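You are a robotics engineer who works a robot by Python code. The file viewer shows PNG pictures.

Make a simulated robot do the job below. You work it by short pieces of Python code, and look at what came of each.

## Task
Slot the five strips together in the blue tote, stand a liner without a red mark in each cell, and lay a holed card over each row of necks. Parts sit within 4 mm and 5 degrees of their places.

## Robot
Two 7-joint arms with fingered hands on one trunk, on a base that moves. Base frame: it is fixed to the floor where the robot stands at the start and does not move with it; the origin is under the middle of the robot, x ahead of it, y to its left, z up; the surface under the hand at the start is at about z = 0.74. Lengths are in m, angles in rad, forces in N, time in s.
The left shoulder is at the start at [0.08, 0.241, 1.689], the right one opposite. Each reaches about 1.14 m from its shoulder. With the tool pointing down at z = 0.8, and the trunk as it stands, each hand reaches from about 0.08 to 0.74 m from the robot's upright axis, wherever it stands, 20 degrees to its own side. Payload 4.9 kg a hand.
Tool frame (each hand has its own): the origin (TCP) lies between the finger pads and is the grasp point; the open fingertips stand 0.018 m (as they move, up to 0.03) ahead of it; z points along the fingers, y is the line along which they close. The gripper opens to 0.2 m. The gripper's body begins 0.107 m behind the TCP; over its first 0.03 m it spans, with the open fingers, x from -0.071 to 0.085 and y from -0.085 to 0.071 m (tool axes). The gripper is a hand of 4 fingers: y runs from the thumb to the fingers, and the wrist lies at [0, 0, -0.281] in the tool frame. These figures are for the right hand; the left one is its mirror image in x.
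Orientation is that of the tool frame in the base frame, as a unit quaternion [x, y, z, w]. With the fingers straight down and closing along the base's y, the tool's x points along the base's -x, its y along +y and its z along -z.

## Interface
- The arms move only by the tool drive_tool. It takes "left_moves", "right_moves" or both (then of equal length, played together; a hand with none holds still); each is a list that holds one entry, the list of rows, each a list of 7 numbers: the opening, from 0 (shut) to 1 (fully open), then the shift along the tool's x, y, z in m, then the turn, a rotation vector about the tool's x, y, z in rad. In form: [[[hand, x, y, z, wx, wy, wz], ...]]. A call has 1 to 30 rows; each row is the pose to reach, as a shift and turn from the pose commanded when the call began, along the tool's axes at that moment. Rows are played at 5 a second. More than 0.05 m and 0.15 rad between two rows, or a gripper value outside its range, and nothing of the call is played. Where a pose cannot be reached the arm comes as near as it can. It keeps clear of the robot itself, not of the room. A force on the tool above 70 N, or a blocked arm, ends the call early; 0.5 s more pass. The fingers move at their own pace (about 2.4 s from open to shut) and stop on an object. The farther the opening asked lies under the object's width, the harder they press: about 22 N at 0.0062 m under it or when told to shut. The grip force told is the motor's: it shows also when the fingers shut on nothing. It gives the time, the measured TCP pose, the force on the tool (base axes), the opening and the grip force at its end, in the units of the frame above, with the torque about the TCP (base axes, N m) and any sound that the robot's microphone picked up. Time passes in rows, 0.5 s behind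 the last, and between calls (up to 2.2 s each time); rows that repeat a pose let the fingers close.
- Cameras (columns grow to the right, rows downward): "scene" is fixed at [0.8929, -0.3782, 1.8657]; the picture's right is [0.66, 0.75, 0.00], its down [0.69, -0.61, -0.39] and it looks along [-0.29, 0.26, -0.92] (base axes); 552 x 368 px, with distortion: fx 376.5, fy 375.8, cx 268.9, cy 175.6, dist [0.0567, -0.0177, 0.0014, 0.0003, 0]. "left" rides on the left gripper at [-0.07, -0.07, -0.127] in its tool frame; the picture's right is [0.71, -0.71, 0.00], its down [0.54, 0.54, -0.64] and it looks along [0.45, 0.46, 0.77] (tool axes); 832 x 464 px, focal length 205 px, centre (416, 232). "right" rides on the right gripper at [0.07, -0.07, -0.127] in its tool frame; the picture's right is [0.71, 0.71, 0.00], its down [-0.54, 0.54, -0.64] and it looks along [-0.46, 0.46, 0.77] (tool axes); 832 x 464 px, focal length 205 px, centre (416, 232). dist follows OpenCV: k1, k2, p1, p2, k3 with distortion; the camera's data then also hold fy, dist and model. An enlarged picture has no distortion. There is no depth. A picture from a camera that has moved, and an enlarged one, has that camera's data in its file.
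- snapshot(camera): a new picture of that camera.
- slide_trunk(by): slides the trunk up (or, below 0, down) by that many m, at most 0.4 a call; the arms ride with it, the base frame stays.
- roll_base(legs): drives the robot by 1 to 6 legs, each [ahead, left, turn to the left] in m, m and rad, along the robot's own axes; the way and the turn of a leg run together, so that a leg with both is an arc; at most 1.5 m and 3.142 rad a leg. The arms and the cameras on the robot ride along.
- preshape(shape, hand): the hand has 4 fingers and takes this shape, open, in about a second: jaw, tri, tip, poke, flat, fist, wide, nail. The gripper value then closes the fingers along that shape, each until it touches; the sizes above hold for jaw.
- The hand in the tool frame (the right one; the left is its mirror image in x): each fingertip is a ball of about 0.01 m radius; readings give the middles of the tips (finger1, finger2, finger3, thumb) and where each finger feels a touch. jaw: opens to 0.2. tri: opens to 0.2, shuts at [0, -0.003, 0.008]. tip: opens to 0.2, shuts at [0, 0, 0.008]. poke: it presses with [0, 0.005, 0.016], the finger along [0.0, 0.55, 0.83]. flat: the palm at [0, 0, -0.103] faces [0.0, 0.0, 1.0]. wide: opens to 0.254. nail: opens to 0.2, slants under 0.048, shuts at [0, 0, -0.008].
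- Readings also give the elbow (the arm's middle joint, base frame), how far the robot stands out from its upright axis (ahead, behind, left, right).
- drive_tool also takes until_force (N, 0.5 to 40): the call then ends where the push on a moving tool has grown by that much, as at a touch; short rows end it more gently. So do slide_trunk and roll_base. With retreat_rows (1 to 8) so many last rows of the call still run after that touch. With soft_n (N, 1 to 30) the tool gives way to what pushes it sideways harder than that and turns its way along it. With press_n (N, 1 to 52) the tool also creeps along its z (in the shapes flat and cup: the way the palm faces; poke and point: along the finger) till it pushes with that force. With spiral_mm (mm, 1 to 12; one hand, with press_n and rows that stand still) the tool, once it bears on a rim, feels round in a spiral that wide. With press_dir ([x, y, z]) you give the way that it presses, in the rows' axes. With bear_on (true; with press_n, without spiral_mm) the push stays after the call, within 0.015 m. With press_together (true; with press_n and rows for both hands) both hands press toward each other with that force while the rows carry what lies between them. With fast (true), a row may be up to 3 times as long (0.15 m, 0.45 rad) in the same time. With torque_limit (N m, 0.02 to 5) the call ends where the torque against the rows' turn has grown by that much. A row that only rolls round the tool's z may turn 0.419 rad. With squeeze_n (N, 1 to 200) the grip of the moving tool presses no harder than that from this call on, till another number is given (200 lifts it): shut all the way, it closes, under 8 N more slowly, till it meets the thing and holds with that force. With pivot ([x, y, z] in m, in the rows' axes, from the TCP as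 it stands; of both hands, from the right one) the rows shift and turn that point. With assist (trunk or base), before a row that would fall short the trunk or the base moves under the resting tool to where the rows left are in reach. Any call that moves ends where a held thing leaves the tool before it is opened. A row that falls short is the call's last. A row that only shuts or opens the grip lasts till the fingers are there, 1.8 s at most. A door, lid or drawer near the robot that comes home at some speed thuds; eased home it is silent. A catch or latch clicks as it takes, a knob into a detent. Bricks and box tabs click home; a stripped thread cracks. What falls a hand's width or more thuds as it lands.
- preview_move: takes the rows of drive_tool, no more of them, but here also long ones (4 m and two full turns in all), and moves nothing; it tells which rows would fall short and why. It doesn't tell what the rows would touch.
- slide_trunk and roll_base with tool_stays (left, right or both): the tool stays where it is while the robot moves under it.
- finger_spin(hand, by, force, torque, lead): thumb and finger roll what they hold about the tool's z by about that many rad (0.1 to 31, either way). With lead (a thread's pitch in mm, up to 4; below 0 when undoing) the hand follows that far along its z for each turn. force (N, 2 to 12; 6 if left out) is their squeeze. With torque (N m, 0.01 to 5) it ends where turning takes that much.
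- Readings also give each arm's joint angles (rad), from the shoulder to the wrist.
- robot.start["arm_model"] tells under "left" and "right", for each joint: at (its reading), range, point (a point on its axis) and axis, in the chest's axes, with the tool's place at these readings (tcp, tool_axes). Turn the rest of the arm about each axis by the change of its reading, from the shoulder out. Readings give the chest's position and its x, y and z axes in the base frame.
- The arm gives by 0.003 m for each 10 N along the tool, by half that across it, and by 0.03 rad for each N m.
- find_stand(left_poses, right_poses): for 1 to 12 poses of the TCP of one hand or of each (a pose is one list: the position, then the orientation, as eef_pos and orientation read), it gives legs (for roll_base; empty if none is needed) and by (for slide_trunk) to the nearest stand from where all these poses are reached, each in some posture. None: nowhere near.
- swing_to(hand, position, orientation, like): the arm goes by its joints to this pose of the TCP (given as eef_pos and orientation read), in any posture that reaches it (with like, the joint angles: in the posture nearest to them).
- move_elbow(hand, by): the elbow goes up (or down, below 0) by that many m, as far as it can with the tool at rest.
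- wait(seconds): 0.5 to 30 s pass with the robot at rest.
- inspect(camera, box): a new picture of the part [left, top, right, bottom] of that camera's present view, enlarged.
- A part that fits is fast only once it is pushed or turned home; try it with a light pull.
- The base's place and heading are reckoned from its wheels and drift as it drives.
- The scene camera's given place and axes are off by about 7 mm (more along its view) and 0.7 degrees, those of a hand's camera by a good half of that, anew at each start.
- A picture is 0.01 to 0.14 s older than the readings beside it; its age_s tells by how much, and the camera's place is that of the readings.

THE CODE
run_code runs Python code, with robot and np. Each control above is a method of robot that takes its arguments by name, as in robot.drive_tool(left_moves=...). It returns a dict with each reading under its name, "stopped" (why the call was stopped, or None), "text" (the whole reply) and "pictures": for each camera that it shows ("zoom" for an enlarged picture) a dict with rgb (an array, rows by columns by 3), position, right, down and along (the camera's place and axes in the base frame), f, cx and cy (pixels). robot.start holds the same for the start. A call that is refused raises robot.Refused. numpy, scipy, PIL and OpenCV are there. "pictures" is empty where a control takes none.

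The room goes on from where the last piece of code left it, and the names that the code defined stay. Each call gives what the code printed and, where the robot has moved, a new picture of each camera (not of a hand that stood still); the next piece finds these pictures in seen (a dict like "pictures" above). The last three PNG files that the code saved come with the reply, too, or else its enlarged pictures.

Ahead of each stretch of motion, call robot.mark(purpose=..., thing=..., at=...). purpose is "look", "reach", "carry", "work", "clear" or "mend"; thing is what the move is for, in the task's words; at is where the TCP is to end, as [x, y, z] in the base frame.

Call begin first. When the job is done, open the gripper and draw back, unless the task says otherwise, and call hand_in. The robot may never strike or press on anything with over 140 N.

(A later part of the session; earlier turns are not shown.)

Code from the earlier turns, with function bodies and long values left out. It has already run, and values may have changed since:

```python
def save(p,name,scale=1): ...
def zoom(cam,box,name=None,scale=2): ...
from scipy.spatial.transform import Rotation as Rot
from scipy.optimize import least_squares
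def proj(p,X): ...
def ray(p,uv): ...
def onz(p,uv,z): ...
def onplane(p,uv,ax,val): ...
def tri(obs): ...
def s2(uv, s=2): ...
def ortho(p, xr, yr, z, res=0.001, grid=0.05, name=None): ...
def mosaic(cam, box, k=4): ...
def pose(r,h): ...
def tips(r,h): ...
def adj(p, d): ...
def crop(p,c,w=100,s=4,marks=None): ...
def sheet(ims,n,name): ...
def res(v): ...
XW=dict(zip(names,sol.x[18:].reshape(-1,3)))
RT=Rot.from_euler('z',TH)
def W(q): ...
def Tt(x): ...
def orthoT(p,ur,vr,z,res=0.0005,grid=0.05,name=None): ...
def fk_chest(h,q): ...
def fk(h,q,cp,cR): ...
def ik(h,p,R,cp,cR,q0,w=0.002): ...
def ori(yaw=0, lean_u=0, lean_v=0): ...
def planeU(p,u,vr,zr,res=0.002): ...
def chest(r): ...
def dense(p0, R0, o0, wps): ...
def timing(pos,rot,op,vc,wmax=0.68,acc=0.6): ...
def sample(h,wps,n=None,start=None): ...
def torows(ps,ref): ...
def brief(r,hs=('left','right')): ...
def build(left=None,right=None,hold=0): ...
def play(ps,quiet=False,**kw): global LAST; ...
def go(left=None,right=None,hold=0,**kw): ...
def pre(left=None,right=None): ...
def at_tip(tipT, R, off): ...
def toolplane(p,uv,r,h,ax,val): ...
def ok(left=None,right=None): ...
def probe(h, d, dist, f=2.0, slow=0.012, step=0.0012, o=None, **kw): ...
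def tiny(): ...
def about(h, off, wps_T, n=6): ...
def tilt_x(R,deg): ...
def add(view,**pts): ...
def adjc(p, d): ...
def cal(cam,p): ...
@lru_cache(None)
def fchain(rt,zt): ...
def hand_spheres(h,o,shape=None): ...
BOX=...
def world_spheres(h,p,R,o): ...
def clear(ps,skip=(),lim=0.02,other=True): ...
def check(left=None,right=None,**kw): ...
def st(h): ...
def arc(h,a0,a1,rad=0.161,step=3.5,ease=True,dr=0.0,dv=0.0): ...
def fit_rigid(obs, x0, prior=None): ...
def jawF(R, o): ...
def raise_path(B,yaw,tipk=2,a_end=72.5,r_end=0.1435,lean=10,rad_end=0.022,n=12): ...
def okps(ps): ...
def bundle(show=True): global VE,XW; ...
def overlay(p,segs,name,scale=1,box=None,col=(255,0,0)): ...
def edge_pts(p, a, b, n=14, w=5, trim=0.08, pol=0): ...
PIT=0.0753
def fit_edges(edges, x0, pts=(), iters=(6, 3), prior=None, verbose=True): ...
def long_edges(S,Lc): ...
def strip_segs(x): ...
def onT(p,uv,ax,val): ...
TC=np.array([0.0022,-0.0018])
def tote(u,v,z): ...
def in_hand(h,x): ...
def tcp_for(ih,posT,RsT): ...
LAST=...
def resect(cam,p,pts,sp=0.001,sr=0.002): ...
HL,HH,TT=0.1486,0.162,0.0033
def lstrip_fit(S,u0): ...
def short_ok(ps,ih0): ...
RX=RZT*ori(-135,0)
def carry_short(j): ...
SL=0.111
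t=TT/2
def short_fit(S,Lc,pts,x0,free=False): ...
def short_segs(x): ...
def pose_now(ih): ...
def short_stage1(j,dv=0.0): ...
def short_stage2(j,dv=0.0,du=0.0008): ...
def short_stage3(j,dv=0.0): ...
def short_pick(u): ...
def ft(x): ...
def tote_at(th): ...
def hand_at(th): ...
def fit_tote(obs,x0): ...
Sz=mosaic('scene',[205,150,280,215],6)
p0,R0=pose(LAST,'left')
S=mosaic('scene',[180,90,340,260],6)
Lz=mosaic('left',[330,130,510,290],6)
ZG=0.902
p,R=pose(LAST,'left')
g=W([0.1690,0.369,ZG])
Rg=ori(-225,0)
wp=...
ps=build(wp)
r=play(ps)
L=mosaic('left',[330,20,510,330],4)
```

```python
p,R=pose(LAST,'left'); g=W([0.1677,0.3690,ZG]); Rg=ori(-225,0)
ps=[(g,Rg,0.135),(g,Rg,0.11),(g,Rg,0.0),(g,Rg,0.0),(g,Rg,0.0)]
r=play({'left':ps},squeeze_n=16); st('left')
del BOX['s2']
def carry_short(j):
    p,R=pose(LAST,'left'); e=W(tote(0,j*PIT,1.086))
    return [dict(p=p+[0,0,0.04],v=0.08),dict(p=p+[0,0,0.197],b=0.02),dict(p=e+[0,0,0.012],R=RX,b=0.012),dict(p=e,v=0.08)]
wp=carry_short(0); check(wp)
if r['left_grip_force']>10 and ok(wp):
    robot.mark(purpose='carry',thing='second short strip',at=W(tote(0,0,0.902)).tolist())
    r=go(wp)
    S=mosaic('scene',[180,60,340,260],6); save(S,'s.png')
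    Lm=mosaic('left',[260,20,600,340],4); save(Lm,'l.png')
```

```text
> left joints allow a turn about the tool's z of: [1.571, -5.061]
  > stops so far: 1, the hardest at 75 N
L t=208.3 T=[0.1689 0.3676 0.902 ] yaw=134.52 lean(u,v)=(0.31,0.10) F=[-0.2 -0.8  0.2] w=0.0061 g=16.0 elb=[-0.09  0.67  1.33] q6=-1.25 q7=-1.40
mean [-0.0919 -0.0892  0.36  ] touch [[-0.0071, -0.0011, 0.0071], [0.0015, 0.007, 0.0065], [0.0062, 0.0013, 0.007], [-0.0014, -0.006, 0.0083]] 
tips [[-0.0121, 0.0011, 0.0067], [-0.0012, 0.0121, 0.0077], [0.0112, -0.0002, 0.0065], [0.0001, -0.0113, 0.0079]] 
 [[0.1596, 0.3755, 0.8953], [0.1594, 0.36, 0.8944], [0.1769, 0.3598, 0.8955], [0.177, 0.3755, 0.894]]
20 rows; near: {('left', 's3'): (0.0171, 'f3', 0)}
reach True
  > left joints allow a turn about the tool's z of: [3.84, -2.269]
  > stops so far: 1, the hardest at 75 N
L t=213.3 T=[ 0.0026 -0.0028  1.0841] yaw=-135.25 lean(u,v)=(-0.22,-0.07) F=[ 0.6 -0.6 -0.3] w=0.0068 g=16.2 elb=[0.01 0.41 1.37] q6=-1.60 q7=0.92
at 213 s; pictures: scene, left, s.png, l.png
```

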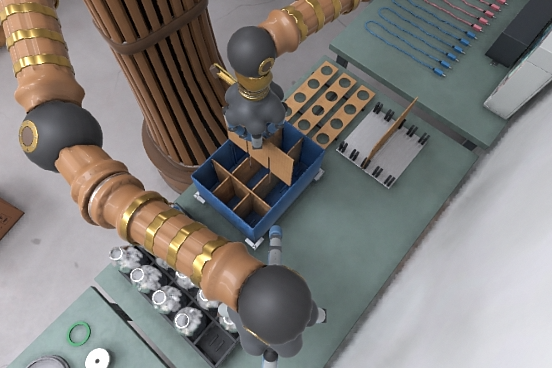

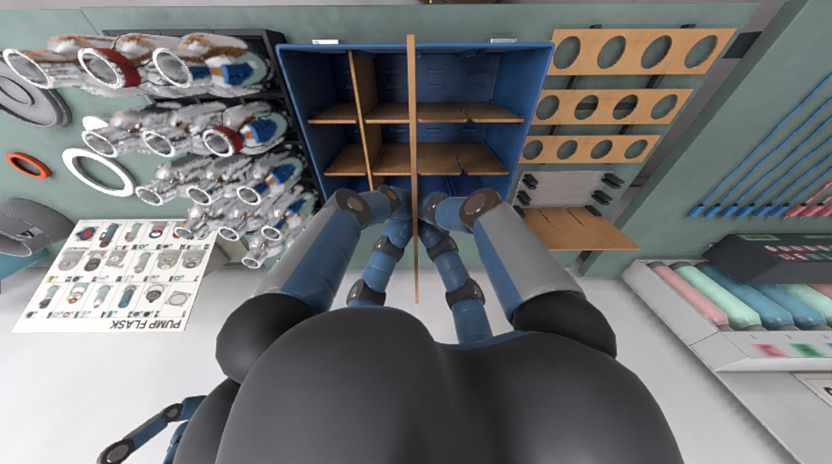

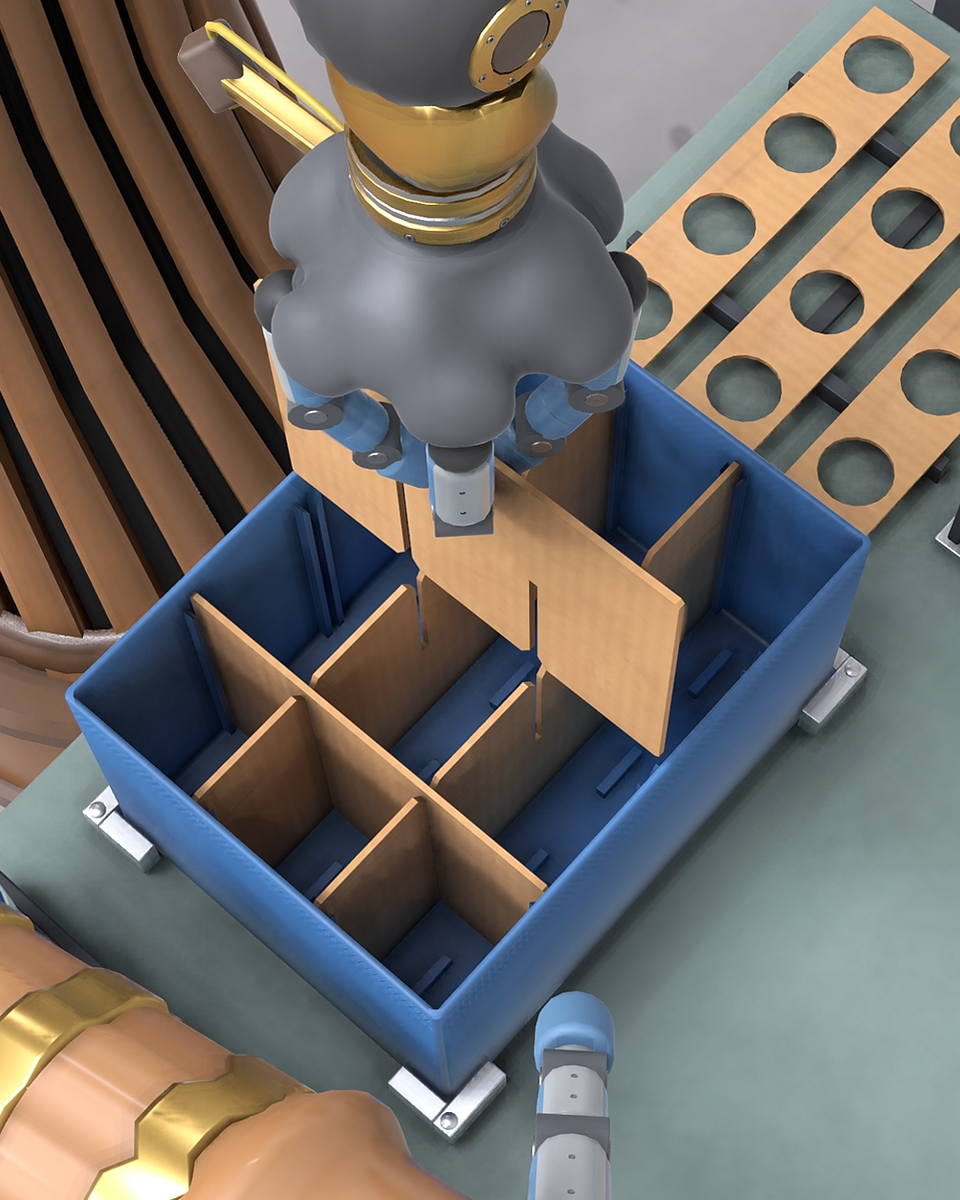

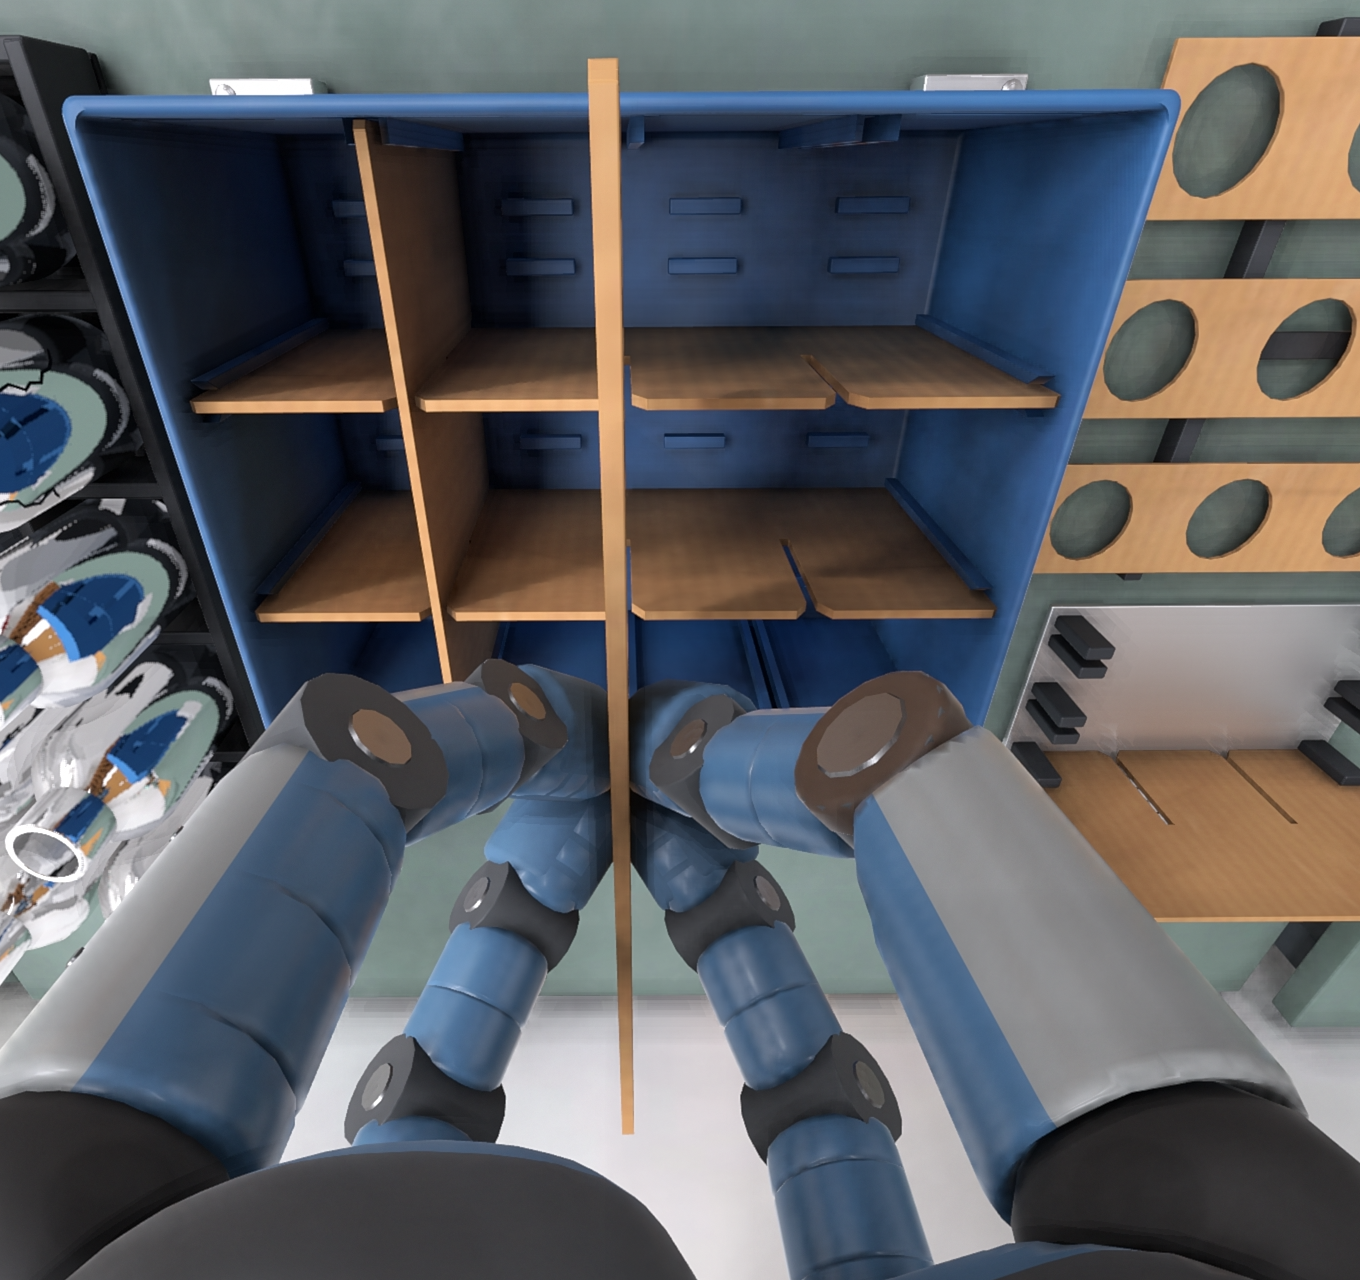

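```python
Sr=resect('scene',S,{'brNR':(97,809),'brFR':(449,1120),'brFL':(850,669)})
for n,uv in (('rimNR',(70,696)),('rimFR',(437,1016)),('rimFL',(865,542))):
    print(n,np.round(onT(Sr,uv,2,Tt(XW[n])[2])-Tt(XW[n]),4))
Lc=cal('left',Lm)
for n in XW:
    if n[0] in 'qbr': print(n,np.round(Tt(XW[n]),4),np.round(proj(Lc,XW[n])[0],1))
print(t)
```

```text
resect [-0.     -0.     -0.0002 -0.      0.0002 -0.0005] 1.0
rimNR [-0.0008  0.0013  0.    ]
rimFR [0.001 0.    0.   ]
rimFL [-0.0002  0.0011  0.    ]
brFL [0.1253 0.158  0.7616] [889.6 646.4]
brNL [-0.12    0.1587  0.7615] [1011.5   90.7]
brNR [-0.1206 -0.1622  0.7614] [226.8  96.1]
brFR [ 0.1245 -0.162   0.7613] [356.7 649.7]
rimFL [0.1153 0.1475 0.915 ] [957.8 779.8]
rimNR [-0.1094 -0.1527  0.9144] [ 68.2 113.3]
rimFR [ 0.1147 -0.1523  0.9148] [289.2 784.4]
q00aL [-0.0838  0.127   0.7493] [907.  202.9]
q00aR [-0.0839  0.0954  0.7494] [836.7 203.4]
q00bL [-0.0615  0.1269  0.7493] [896.4 263.8]
q00bR [-0.0616  0.0952  0.7493] [828.4 264.2]
q01aL [-0.0841  0.0516  0.7491] [738.9 203.6]
q01aR [-0.0841  0.0205  0.7493] [669.7 204.4]
q01bL [-0.0621  0.0517  0.7492] [735.2 263.7]
q01bR [-0.0619  0.0203  0.7492] [667.9 264.8]
q02aL [-0.0847 -0.0237  0.7491] [571.1 203.5]
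q02aR [-0.0844 -0.0549  0.7493] [501.4 205.1]
q02bL [-0.0625 -0.0238  0.7492] [573.1 264.2]
q02bR [-0.0626 -0.0547  0.7494] [506.7 264.5]
q10aL [-0.0084  0.1266  0.7492] [874.3 391.9]
q10aR [-0.0081  0.0949  0.7494] [811.9 393.3]
q10bL [0.0138 0.1265 0.7492] [866.2 439.6]
q10bR [0.0141 0.0948 0.7493] [805.7 440.9]
q11aL [-0.0091  0.0516  0.7494] [726.7 392. ]
q11aR [-0.0087  0.0202  0.7494] [664.8 393.4]
q11bL [0.013  0.0513 0.7492] [723.1 439.2]
q11bR [0.0135 0.02   0.7494] [663.3 441. ]
q12aL [-0.0095 -0.0239  0.7493] [577.9 392.2]
q12aR [-0.0092 -0.0546  0.7495] [517.3 393.6]
q12bL [ 0.0124 -0.024   0.7492] [579.4 439.3]
q12bR [ 0.013  -0.0549  0.7494] [520.6 441.2]
q20aL [0.0666 0.1265 0.7493] [849.2 541. ]
q20aR [0.0669 0.0949 0.7494] [793.3 542.2]
q21aL [0.0661 0.051  0.7491] [715.9 541.2]
q21aR [0.0666 0.0198 0.7494] [660.7 542.9]
q22aL [ 0.0663 -0.0246  0.7492] [582.3 542.9]
q22aR [ 0.066  -0.0548  0.7496] [528.9 543. ]
0.00165
at 213 s; pictures: none, as the robot has not moved
```

```python
Sr=resect('scene',S,{'brNR':(97,809),'brFR':(449,1120),'brFL':(850,669),'rimNR':(70,696),'rimFR':(437,1016),'rimFL':(865,542)})
Lr=resect('left',Lm,{'q00aL':(909,205),'q00aR':(838,205),'q00bL':(898,264),'q00bR':(830,264),'q01aL':(741,206),'q01aR':(670,206),'q01bL':(737,266),'q01bR':(669,266),'q02aL':(572,207),'q02bL':(575,266),'q10bL':(868,440),'q10bR':(807,440),'q11bL':(725,441),'q11bR':(664,441),'q12bL':(580,442)})
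pts=[(Lr,np.array([602,58]),(-SL,0,HH)),(Lr,np.array([628,1133]),(SL,0,HH)),(Sr,np.array([660,757]),(SL,-t,0)),(Sr,np.array([682,604]),(SL,-t,HH))]
p,R=pose(LAST,'left'); x0=np.r_[Tt(p)+[0,0,-0.157],0,0,0]
s=least_squares(lambda x:np.concatenate([proj(c,W(x[:3]+Rot.from_rotvec(x[3:]).apply(l)))[0]-uv for c,uv,l in pts]),x0,x_scale='jac'); print(s.x[:3],np.degrees(s.x[3:]),s.fun.round(1))
xs=short_fit(Sr,Lr,pts,s.x)
IH=in_hand('left',xs); print(xs[:3]-Tt(p))
Rs=Rot.from_rotvec(xs[3:6]); P=lambda *l: xs[:3]+Rs.apply(l)
segs=[(P(-SL,y,0),P(SL,y,0)) for y in (-t,)]+[(P(-SL,y,HH),P(SL,y,HH)) for y in (-t,t)]+[(P(x,-t,0),P(x,-t,HH)) for x in (-SL,SL)]
segs+=[(tote(u,0,0.83),tote(u,0,0.905)) for u in (-PIT/2,PIT/2)]
overlay(Sr,segs,'s.png',scale=2,box=(240,400,760,820)); overlay(Lr,segs,'l.png',scale=2,box=(480,30,780,700))
```

```text
resect [-0.0003  0.0001  0.0001 -0.0001  0.0001 -0.0007] 1.9
resect [-0.0003 -0.0004 -0.0001  0.0005 -0.0014  0.0007] 1.7
[ 0.0032 -0.0014  0.9271] [0.5869 0.319  0.6661] [-0.  -1.5  3.1  2.   0.6  0.6  1.2  7. ]
res [(6, -0.3, 0.1), (8, -0.0, 0.0), (10, 0.2, 0.1), (12, 0.3, 0.2), (10, 0.1, 0.2), (12, 0.3, 0.4), (12, -0.3, 0.1), (8, 0.2, 0.2), (8, -0.2, 0.1), (2, -5.3, 5.0), (2, 3.4, 3.3), (2, -0.1, 1.2), (2, 0.8, 2.0)]
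sd [0.2713 0.1544 0.3873] [0.0546 0.1623 0.0261] []
pose [ 0.0032 -0.0029  0.9293] [ 0.18 -0.01  0.44] []
[ 0.0007 -0.0001 -0.1548]
at 213 s; pictures: s.png, l.png
```

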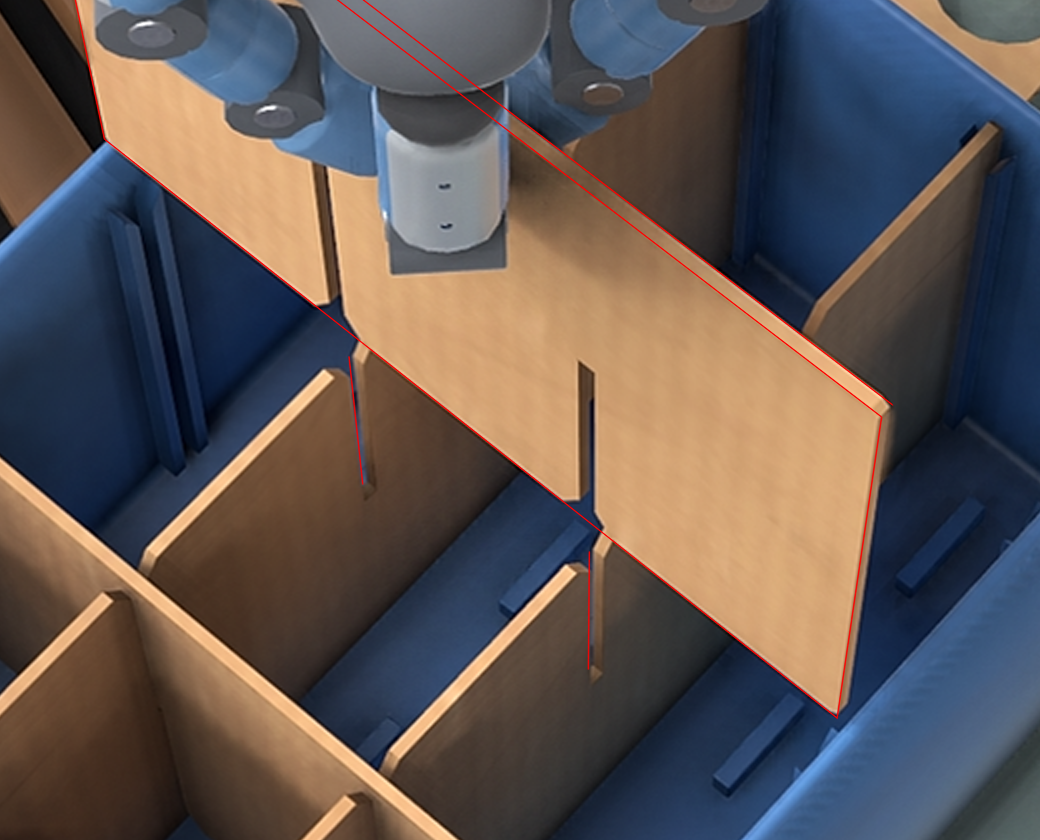

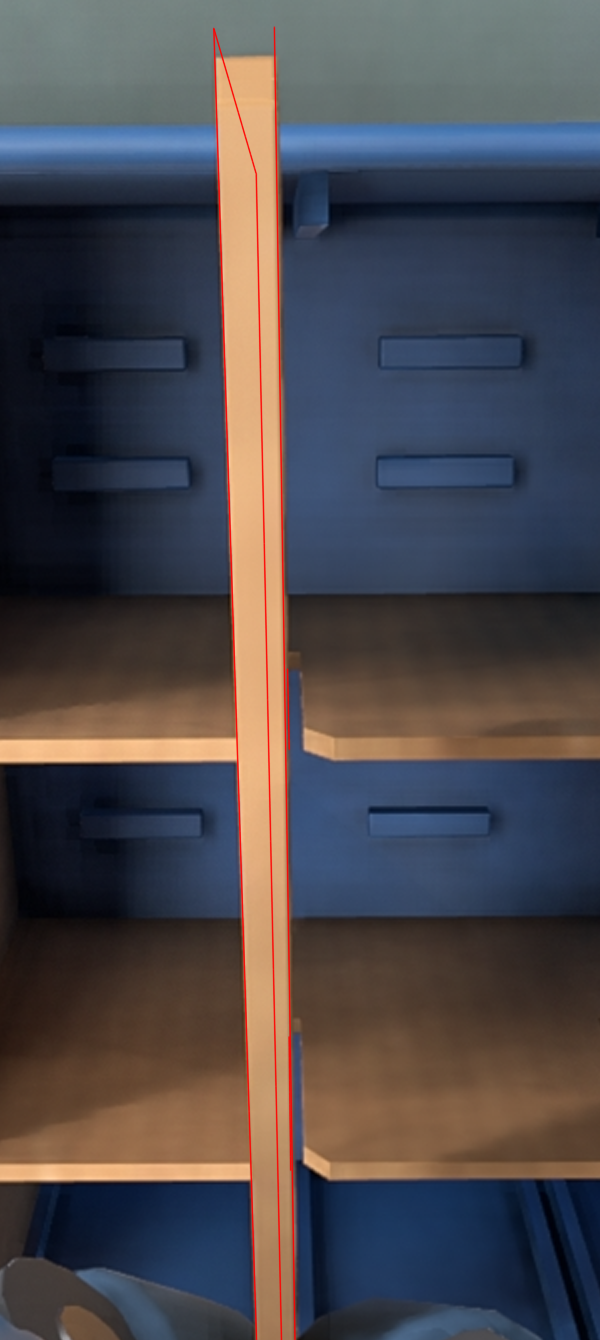

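```python
xs2=xs.copy(); xs2[2]=0.9280; IH=in_hand('left',xs2)
def short_down(j,dv,zb=0.7515):
    b1,_=pose_now(IH); c=tote(0,j*PIT+dv,zb)
    r=probe('left',RT.apply(c-b1),np.linalg.norm(c-b1),f=5,slow=0.004,step=0.002); print(pose_now(IH)[0],r['left_moment']); return r
short_stage1(0,0.0004); r=LAST
if not r['stopped']: r=short_stage2(0,0.0004)
if not r['stopped']: r=short_down(0,0.0004)
S=mosaic('scene',[180,90,340,260],6); save(S,'s.png')
```

```text
> left joints allow a turn about the tool's z of: [3.84, -2.269]
  > stops so far: 1, the hardest at 75 N
L t=215.0 T=[ 0.0038 -0.0005  1.071 ] yaw=-135.67 lean(u,v)=(1.34,-0.03) F=[0.8 0.7 0.8] w=0.0062 g=16.5 elb=[0.01 0.42 1.36] q6=-1.58 q7=0.89
want [ 0.0004 -0.0014  0.915 ] is [ 0.0002 -0.0007  0.9149] [0.1437 1.551  0.0281] corners z 0.9119350523257009 0.9179439049042118
  > left joints allow a turn about the tool's z of: [3.84, -2.793]
  > stops so far: 1, the hardest at 75 N
L t=221.5 T=[ 0.     -0.0005  0.9527] yaw=-136.12 lean(u,v)=(-0.07,0.22) F=[ 0.1 -1.4 -0.4] w=0.0064 g=16.5 elb=[-0.01  0.41  1.3 ] q6=-1.44 q7=0.85
[ 0.0003 -0.0014  0.7966] [-0.03, -0.01, 0.0]
  > left joints allow a turn about the tool's z of: [3.84, -2.793]
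  > stops so far: 1, the hardest at 75 N
L t=224.2 T=[ 0.0026 -0.0016  0.9068] yaw=-136.12 lean(u,v)=(-0.07,0.22) F=[-1.9 -0.8 -0.3] w=0.0066 g=16.0 elb=[-0.02  0.41  1.28] q6=-1.39 q7=0.82
[ 0.0029 -0.0025  0.7507] [-0.01, 0.05, 0.03]
at 224 s; pictures: scene, left, s.png
```

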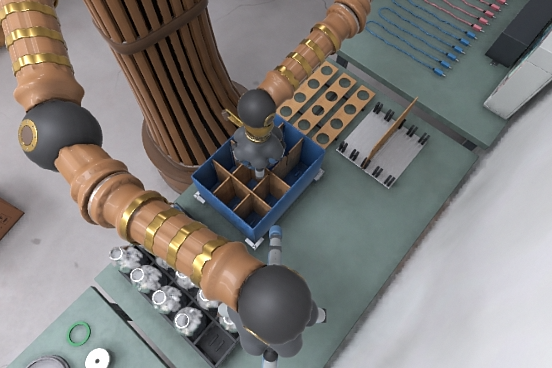

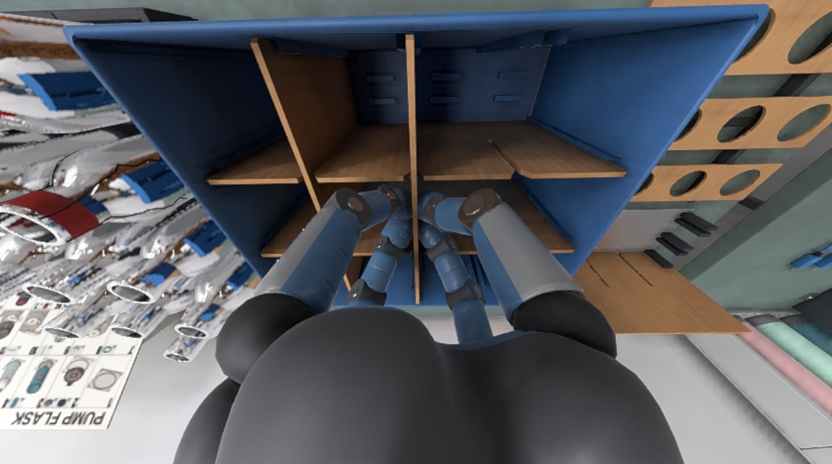

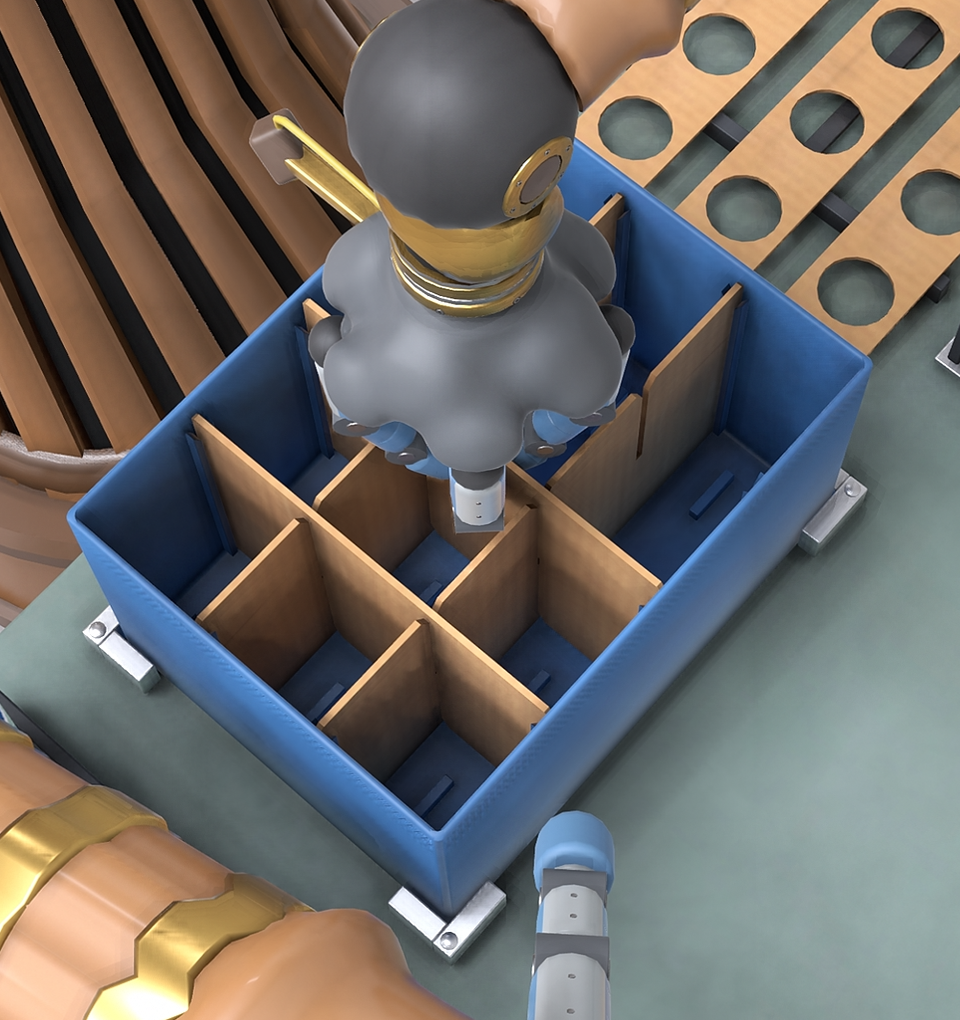

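```python
def release_short():
    p,R=pose(LAST,'left')
    r=play({'left':[(p,R,0.15)]}); st('left')
    return r['left_width']>0.027 and not r.get('left_touch')
robot.mark(purpose='clear',thing='second short strip',at=(pose(LAST,'left')[0]+[0,0,0.05]).tolist())
free=release_short(); print(free)
BOX['sh0']=(-0.11,0.114,-0.003,0.0005,0.7,0.905)
if free:
    p,R=pose(LAST,'left'); g=W([0.2135,0.369,ZG]); Rg=ori(-225,0)
    wp=[dict(p=p+[0,0,0.025],v=0.08),dict(p=p+[0,0,0.055],b=0.015),dict(p=g+[0,0,0.062],R=Rg,b=0.02),dict(p=g+[0,0,0.028],v=0.1)]
    check(wp)
    robot.mark(purpose='reach',thing='third short strip',at=g.tolist())
    r=go(wp)
    L=mosaic('left',[330,20,510,330],4); save(L,'l.png')
S=mosaic('scene',[180,90,340,260],6); save(S,'s.png')
```

```text
> left joints allow a turn about the tool's z of: [3.84, -2.793]
  > stops so far: 1, the hardest at 75 N
L t=225.7 T=[ 0.003  -0.0014  0.9065] yaw=-136.12 lean(u,v)=(-0.07,0.22) F=[0.4 0.9 0.3] w=0.0302 g=0.1 elb=[-0.02  0.41  1.28] q6=-1.39 q7=0.82
mean [-1.0272 -0.1525 -0.03  ] touch None 
tips [[-0.0249, -0.0004, 0.008], [-0.0001, 0.0252, 0.008], [0.0255, -0.0001, 0.0078], [-0.0001, -0.0255, 0.0087]] 
 [[-0.0152, -0.0184, 0.8985], [0.0205, -0.0197, 0.8986], [0.0214, 0.0163, 0.8987], [-0.0147, 0.0169, 0.8977]]
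True
17 rows; near: {('left', 'long1'): (0.0071, 'f2', 0), ('left', 'long2'): (0.0053, 'f0', 0), ('left', 'sh0'): (0.0065, 'tip0', 0), ('left', 's3'): (0.0114, 'tip1', 16)}
reach True
  > left joints allow a turn about the tool's z of: [1.571, -5.061]
  > stops so far: 1, the hardest at 75 N
L t=230.2 T=[0.2133 0.3702 0.9311] yaw=135.10 lean(u,v)=(-0.05,0.15) F=[-0.3  0.1  0.3] w=0.0300 g=0.1 elb=[-0.05  0.64  1.38] q6=-1.16 q7=-1.44
at 230 s; pictures: scene, left, l.png, s.png
```

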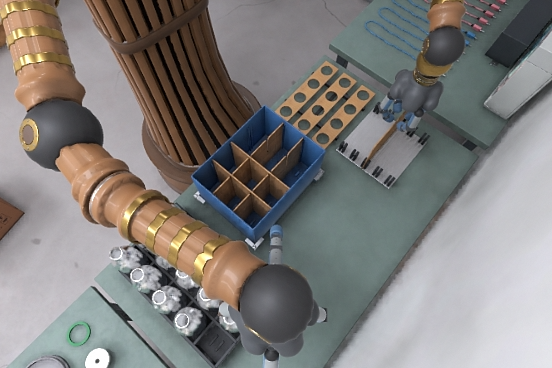

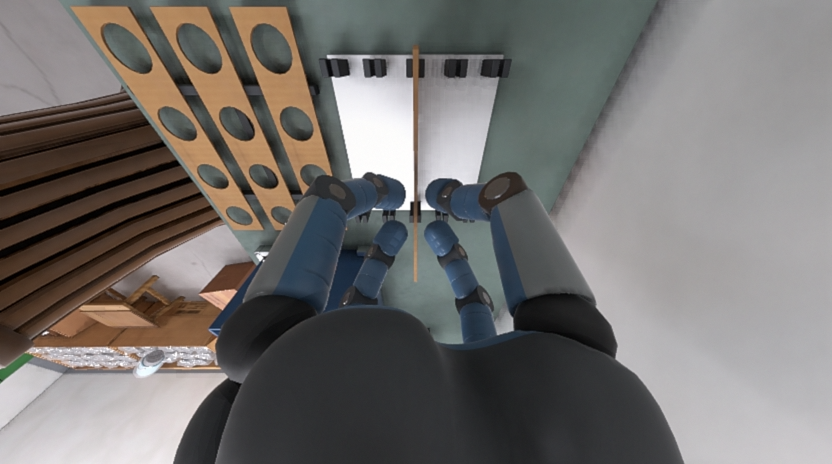

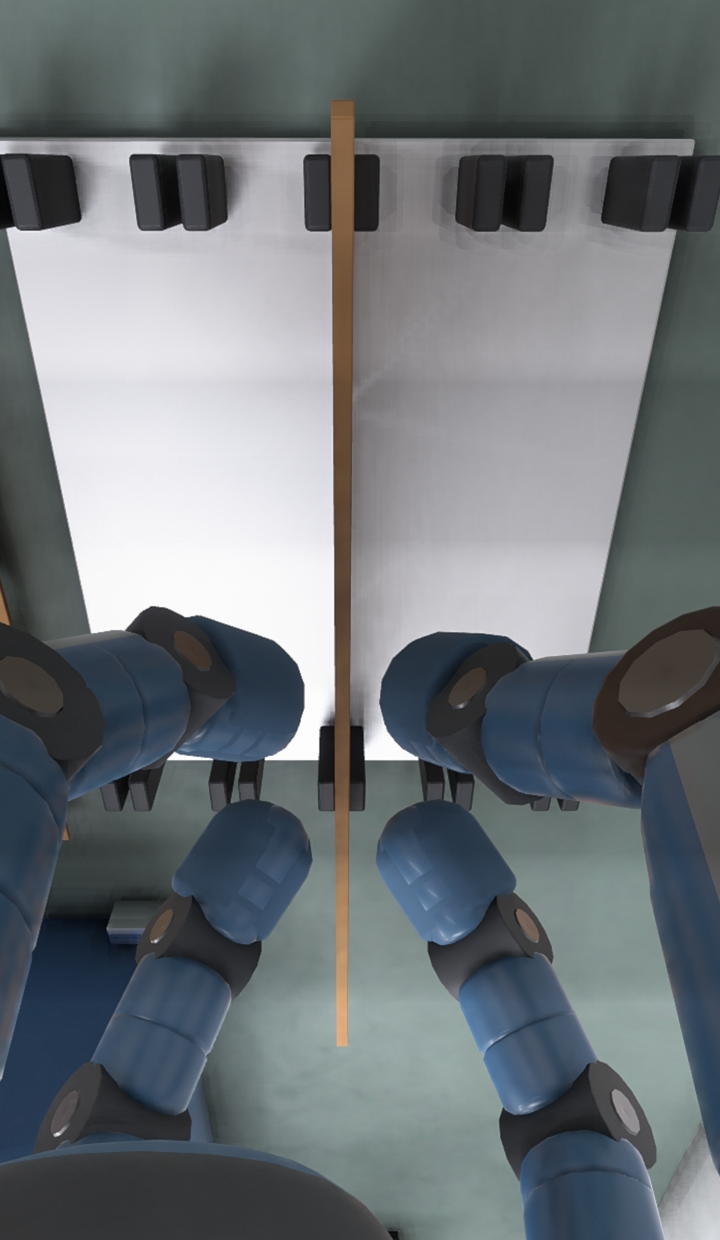

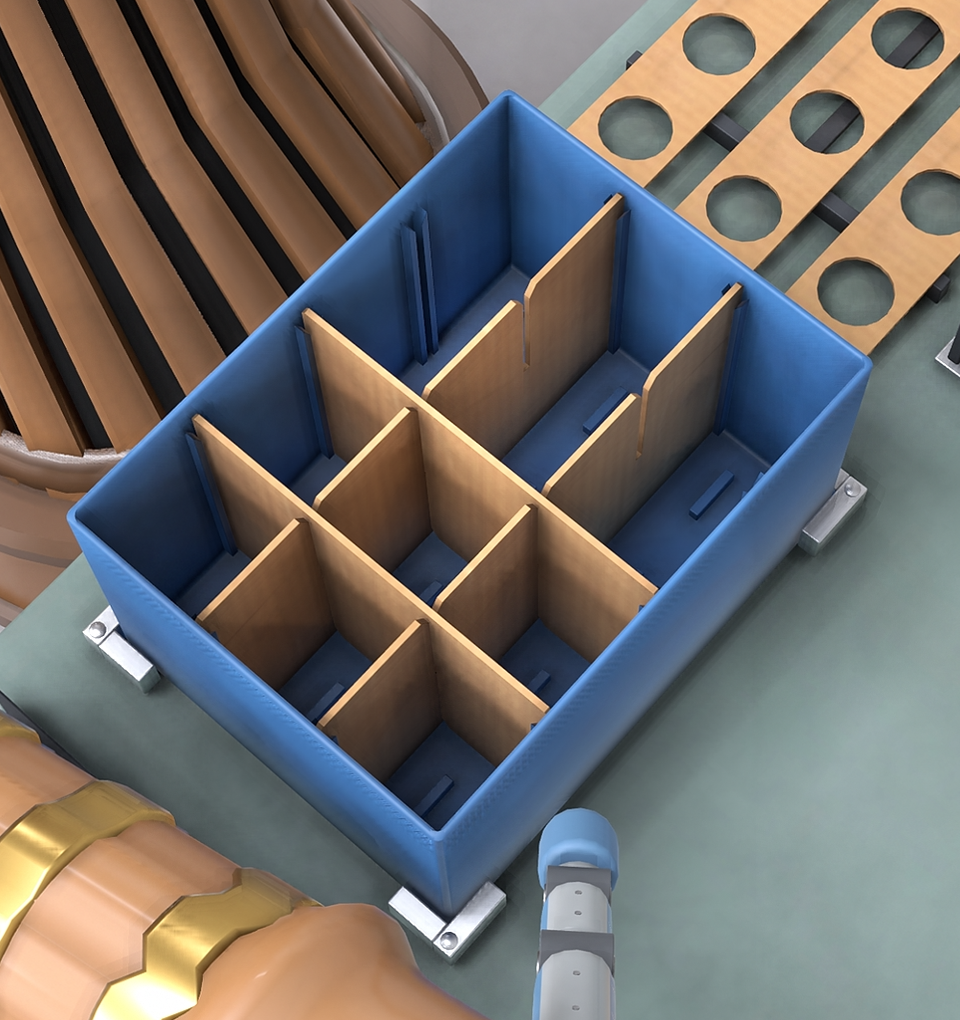

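```python
g=W([0.2133,0.3682,ZG]); Rg=ori(-225,0)
ps=build([dict(p=g,R=Rg,v=0.07)])['left']+[(g,Rg,0.0)]*3
r=play({'left':ps},squeeze_n=16); st('left')
del BOX['s3']
wp=carry_short(1); check(wp)
if r['left_grip_force']>10 and ok(wp):
    robot.mark(purpose='carry',thing='third short strip',at=W(tote(0,PIT,0.905)).tolist())
    r=go(wp)
    S=mosaic('scene',[180,60,340,260],6); save(S,'s.png')
    Lm=mosaic('left',[220,20,560,340],4); save(Lm,'l.png')
```

```text
> left joints allow a turn about the tool's z of: [1.571, -5.061]
  > stops so far: 1, the hardest at 75 N
L t=232.9 T=[0.2133 0.3674 0.9026] yaw=134.88 lean(u,v)=(-0.25,-0.26) F=[-0.3 -0.3  0.5] w=0.0048 g=15.9 elb=[-0.06  0.64  1.37] q6=-1.14 q7=-1.44
mean [-0.2557 -0.1088  0.48  ] touch [[-0.0064, -0.0005, 0.0088], [0.0022, 0.0067, 0.0084], [0.0057, 0.002, 0.0073], [-0.0038, -0.0059, 0.0079]] 
tips [[-0.011, 0.0021, 0.009], [0.0003, 0.0127, 0.0089], [0.0108, 0.0, 0.0066], [0.0, -0.0107, 0.0078]] 
 [[0.2041, 0.3737, 0.8936], [0.2046, 0.3582, 0.8936], [0.221, 0.3597, 0.896], [0.2209, 0.3749, 0.8949]]
20 rows; near: {}
reach True
  > left joints allow a turn about the tool's z of: [3.84, -2.094]
  > stops so far: 1, the hardest at 75 N
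L t=238.1 T=[0.0044 0.0752 1.0877] yaw=-135.35 lean(u,v)=(0.29,0.22) F=[0.2 0.5 0.5] w=0.0047 g=16.0 elb=[0.02 0.48 1.45] q6=-1.39 q7=0.93
at 238 s; pictures: scene, left, s.png, l.png
```

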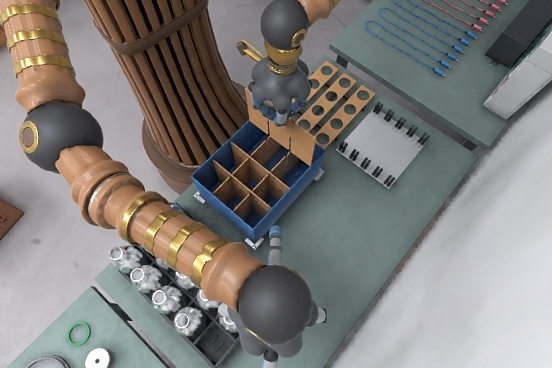

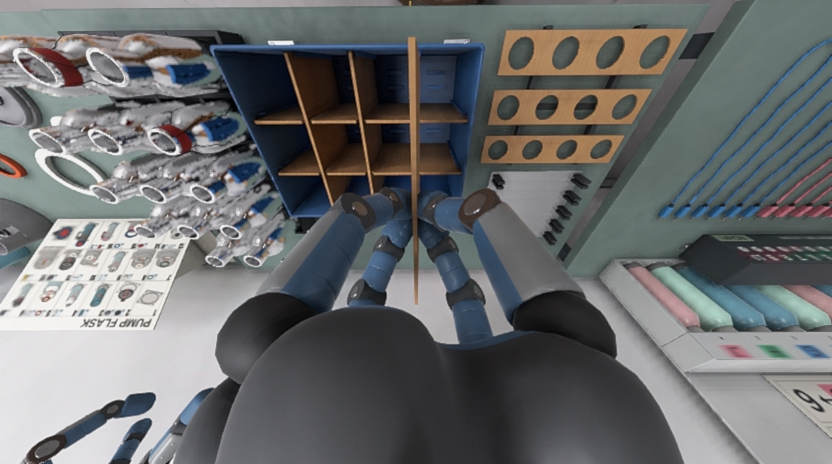

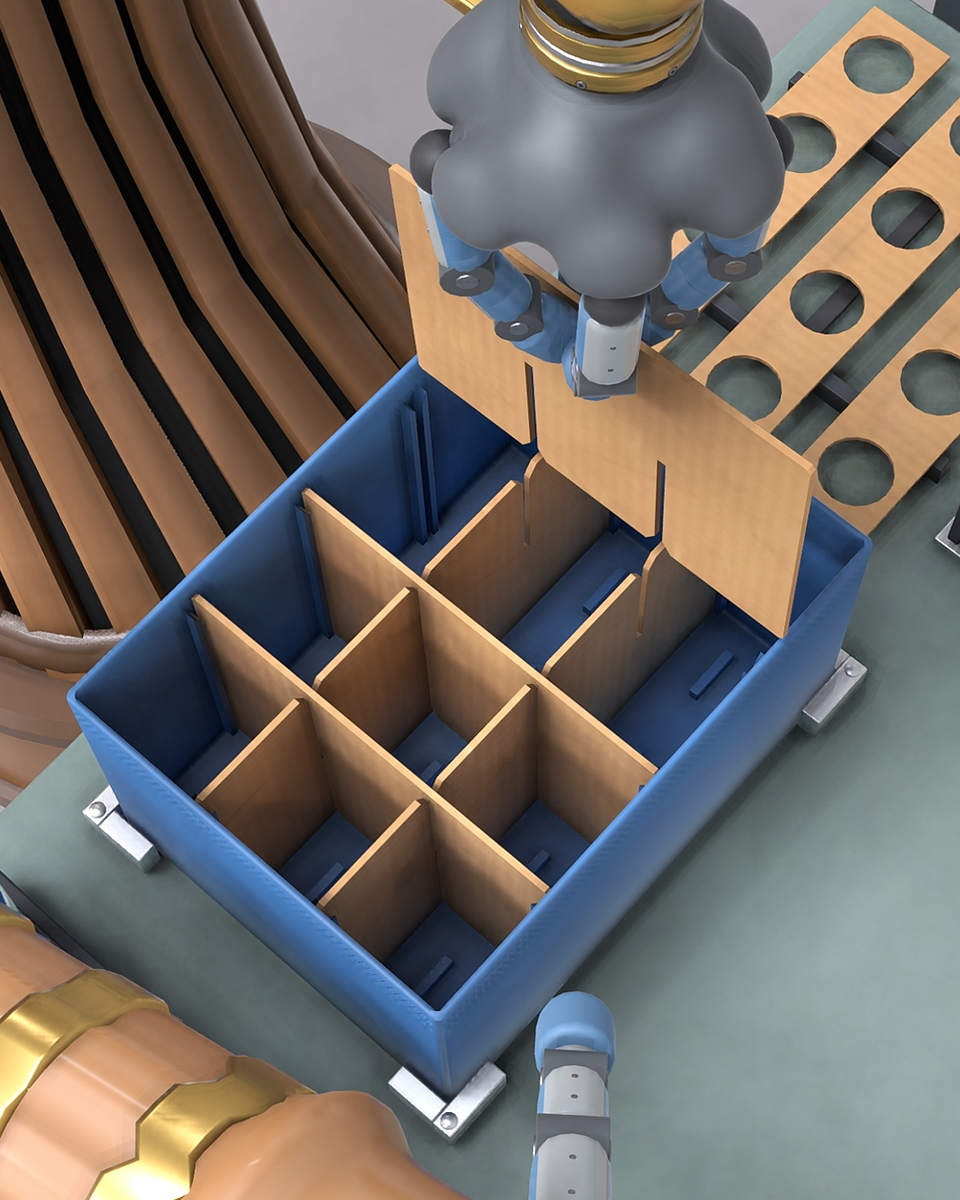

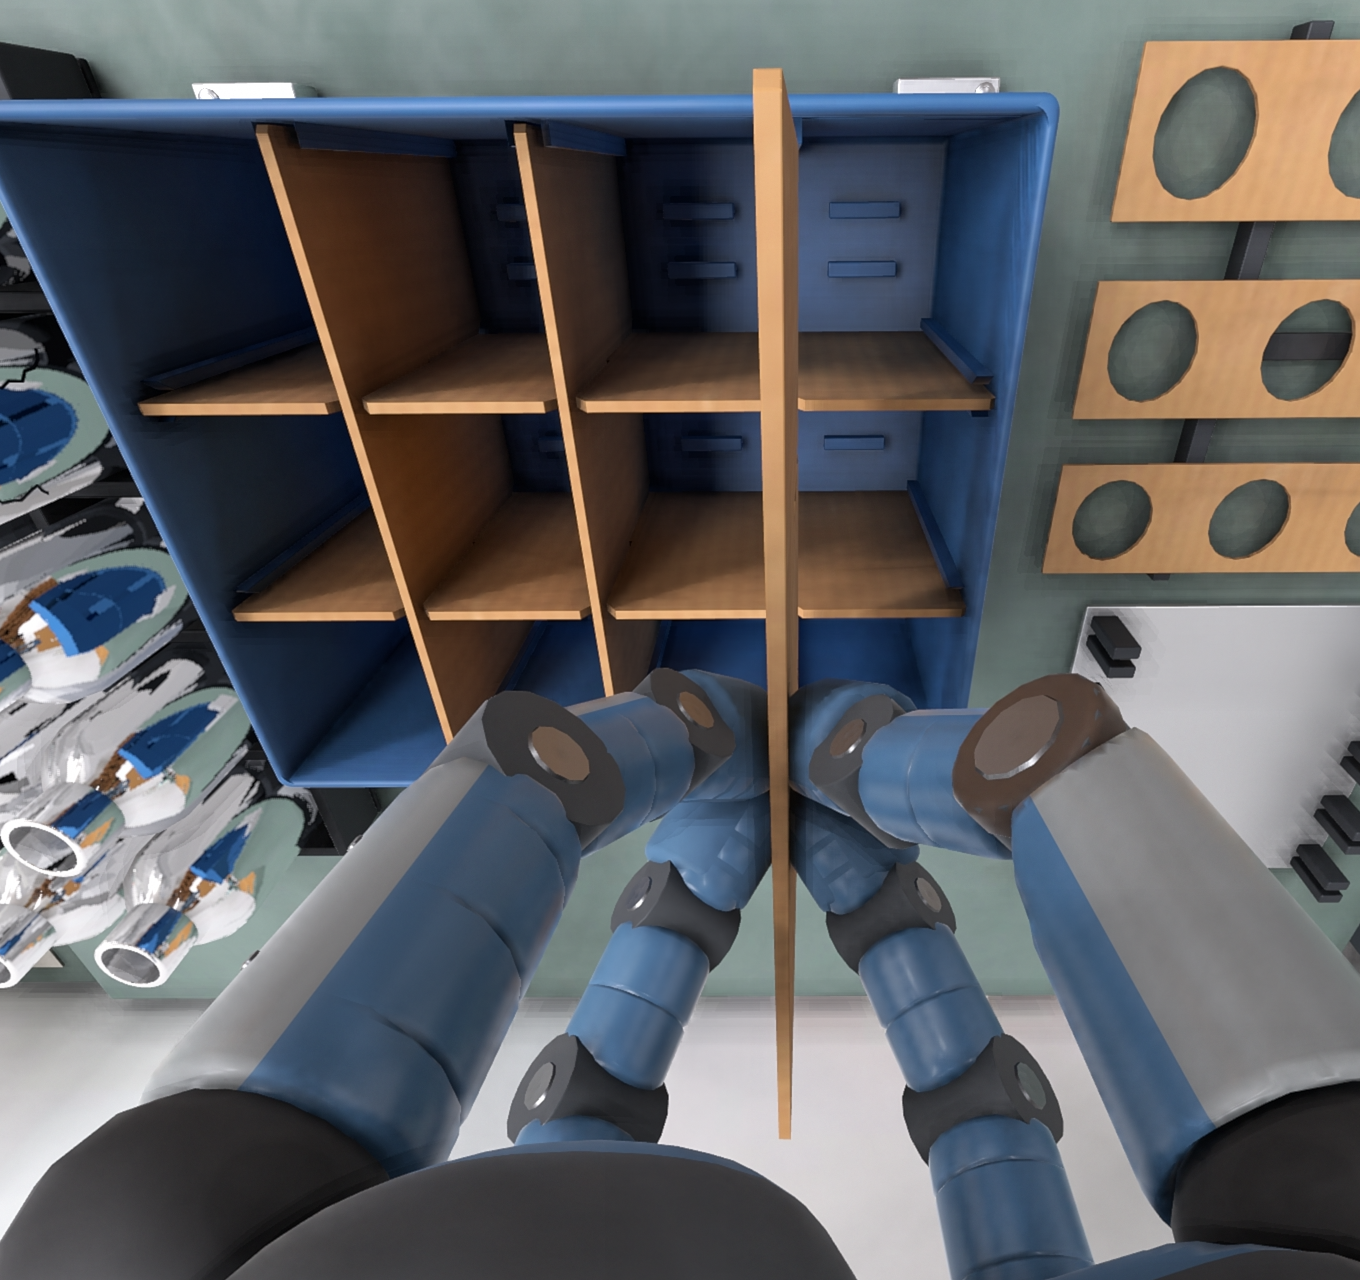

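```python
def shift_tote(d):
    global TC
    TC=np.array(TC)+np.array(d[:2])
    for n in XW:
        if n[0]=='q' or n.startswith('rim'): XW[n]=XW[n]+RT.apply([d[0],d[1],0])
Sr=resect('scene',S,{'brNR':(97,809),'brFR':(449,1120),'brFL':(850,669)})
dd=[onT(Sr,uv,2,Tt(XW[n])[2])-Tt(XW[n]) for n,uv in (('rimNR',(73,696)),('rimFR',(441,1016)),('rimFL',(869,542)))]; print(np.round(dd,4))
Lc=cal('left',Lm)
obsL={'q00aL':(900,210),'q00aR':(830,210),'q00bL':(896,269),'q00bR':(828,269),'q01aL':(733,211),'q01aR':(664,211),'q01bL':(736,270),'q01bR':(668,270),'q10bL':(885,443),'q10bR':(825,443),'q11bL':(742,444),'q11bR':(682,444)}
print(np.mean([onT(Lc,uv,2,0.7493)-Tt(XW[n]) for n,uv in obsL.items()],0))
shift_tote([0.0013,0.0017]); print(TC)
Sr=resect('scene',S,{'brNR':(97,809),'brFR':(449,1120),'brFL':(850,669),'rimNR':(73,696),'rimFR':(441,1016),'rimFL':(869,542)})
Lr=resect('left',Lm,obsL)
pts=[(Lr,np.array([767,69]),(-SL,0,HH-0.002)),(Lr,np.array([785,1138]),(SL,0,HH)),(Lr,np.array([798,122]),(-SL,t,0)),(Sr,np.array([782,637]),(SL,-t,0)),(Sr,np.array([420,367]),(-SL,-t,0)),(Sr,np.array([809,466]),(SL,-t,HH-0.001))]
p,R=pose(LAST,'left'); x0=np.r_[Tt(p)+[0,0,-0.157],0,0,0]
s=least_squares(lambda x:np.concatenate([proj(c,W(x[:3]+Rot.from_rotvec(x[3:]).apply(l)))[0]-uv for c,uv,l in pts]),x0,x_scale='jac'); print(s.x[:3],np.degrees(s.x[3:]),s.fun.round(1))
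E_=[(Sr,(-SL,-t,0),(-PIT/2-0.012,-t,0),6),(Sr,(-0.02,-t,0),(PIT/2-0.009,-t,0),8),(Sr,(PIT/2+0.009,-t,0),(SL,-t,0),10),(Sr,(SL,t,0),(SL,t,HH),12),(Sr,(0.04,t,HH),(SL,t,HH),10),(Sr,(-SL,-t,0),(-SL,-t,HH),10),
    (Lr,(-SL,-t,HH),(-0.04,-t,HH),12),(Lr,(0.03,-t,HH),(SL,-t,HH),8),(Lr,(-SL,t,0),(0.03,t,0),14)]
xs=fit_edges(E_,s.x,pts,iters=(5,3))
print(xs[:3]-Tt(p))
Rs=Rot.from_rotvec(xs[3:6]); P=lambda *l: xs[:3]+Rs.apply(l)
segs=[(P(-SL,y,0),P(SL,y,0)) for y in (-t,t)]+[(P(-SL,y,HH),P(SL,y,HH)) for y in (-t,t)]+[(P(x,-t,0),P(x,-t,HH)) for x in (-SL,SL)]
segs+=[(tote(u,PIT,0.83),tote(u,PIT,0.905)) for u in (-PIT/2,PIT/2)]
overlay(Sr,segs,'s.png',scale=2,box=(360,140,880,700)); overlay(Lr,segs,'l.png',scale=2,box=(650,30,950,700))
```

```text
resect [-0.     -0.     -0.0002 -0.      0.0002 -0.0005] 1.0
[[0.0003 0.0022 0.    ]
 [0.0023 0.0012 0.    ]
 [0.0012 0.0023 0.    ]]
[ 0.0027 -0.0003  0.    ]
[ 0.0035 -0.0001]
resect [-0.0001  0.      0.0003 -0.0001  0.0002 -0.0006] 2.1
resect [ 0.0012 -0.001   0.      0.0012  0.0011  0.0014] 1.2
[0.007  0.0788 0.9299] [ 1.598  -0.1186  0.3615] [-0.5 -3.5  3.6 -0.1 -0.   7.8 -2.7 -0.6 -5.4 -8.   5.5 10.4]
res [(6, -0.3, 0.0), (8, -0.2, 0.0), (10, -0.1, 0.1), (11, 0.1, 0.1), (10, 0.6, 0.2), (10, -0.1, 0.1), (12, -0.1, 0.1), (8, -0.2, 0.1), (14, 0.2, 0.1), (2, -4.3, 3.8), (2, 0.9, 1.2), (2, 6.9, 7.3), (2, 1.1, 1.0), (2, -1.1, 0.1), (2, 3.8, 2.4)]
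sd [0.2207 0.0873 0.2824] [0.0317 0.1303 0.0312] []
pose [0.0094 0.0781 0.9292] [ 1.58 -1.33  0.09] []
[ 0.0051  0.0029 -0.1585]
at 238 s; pictures: s.png, l.png
```

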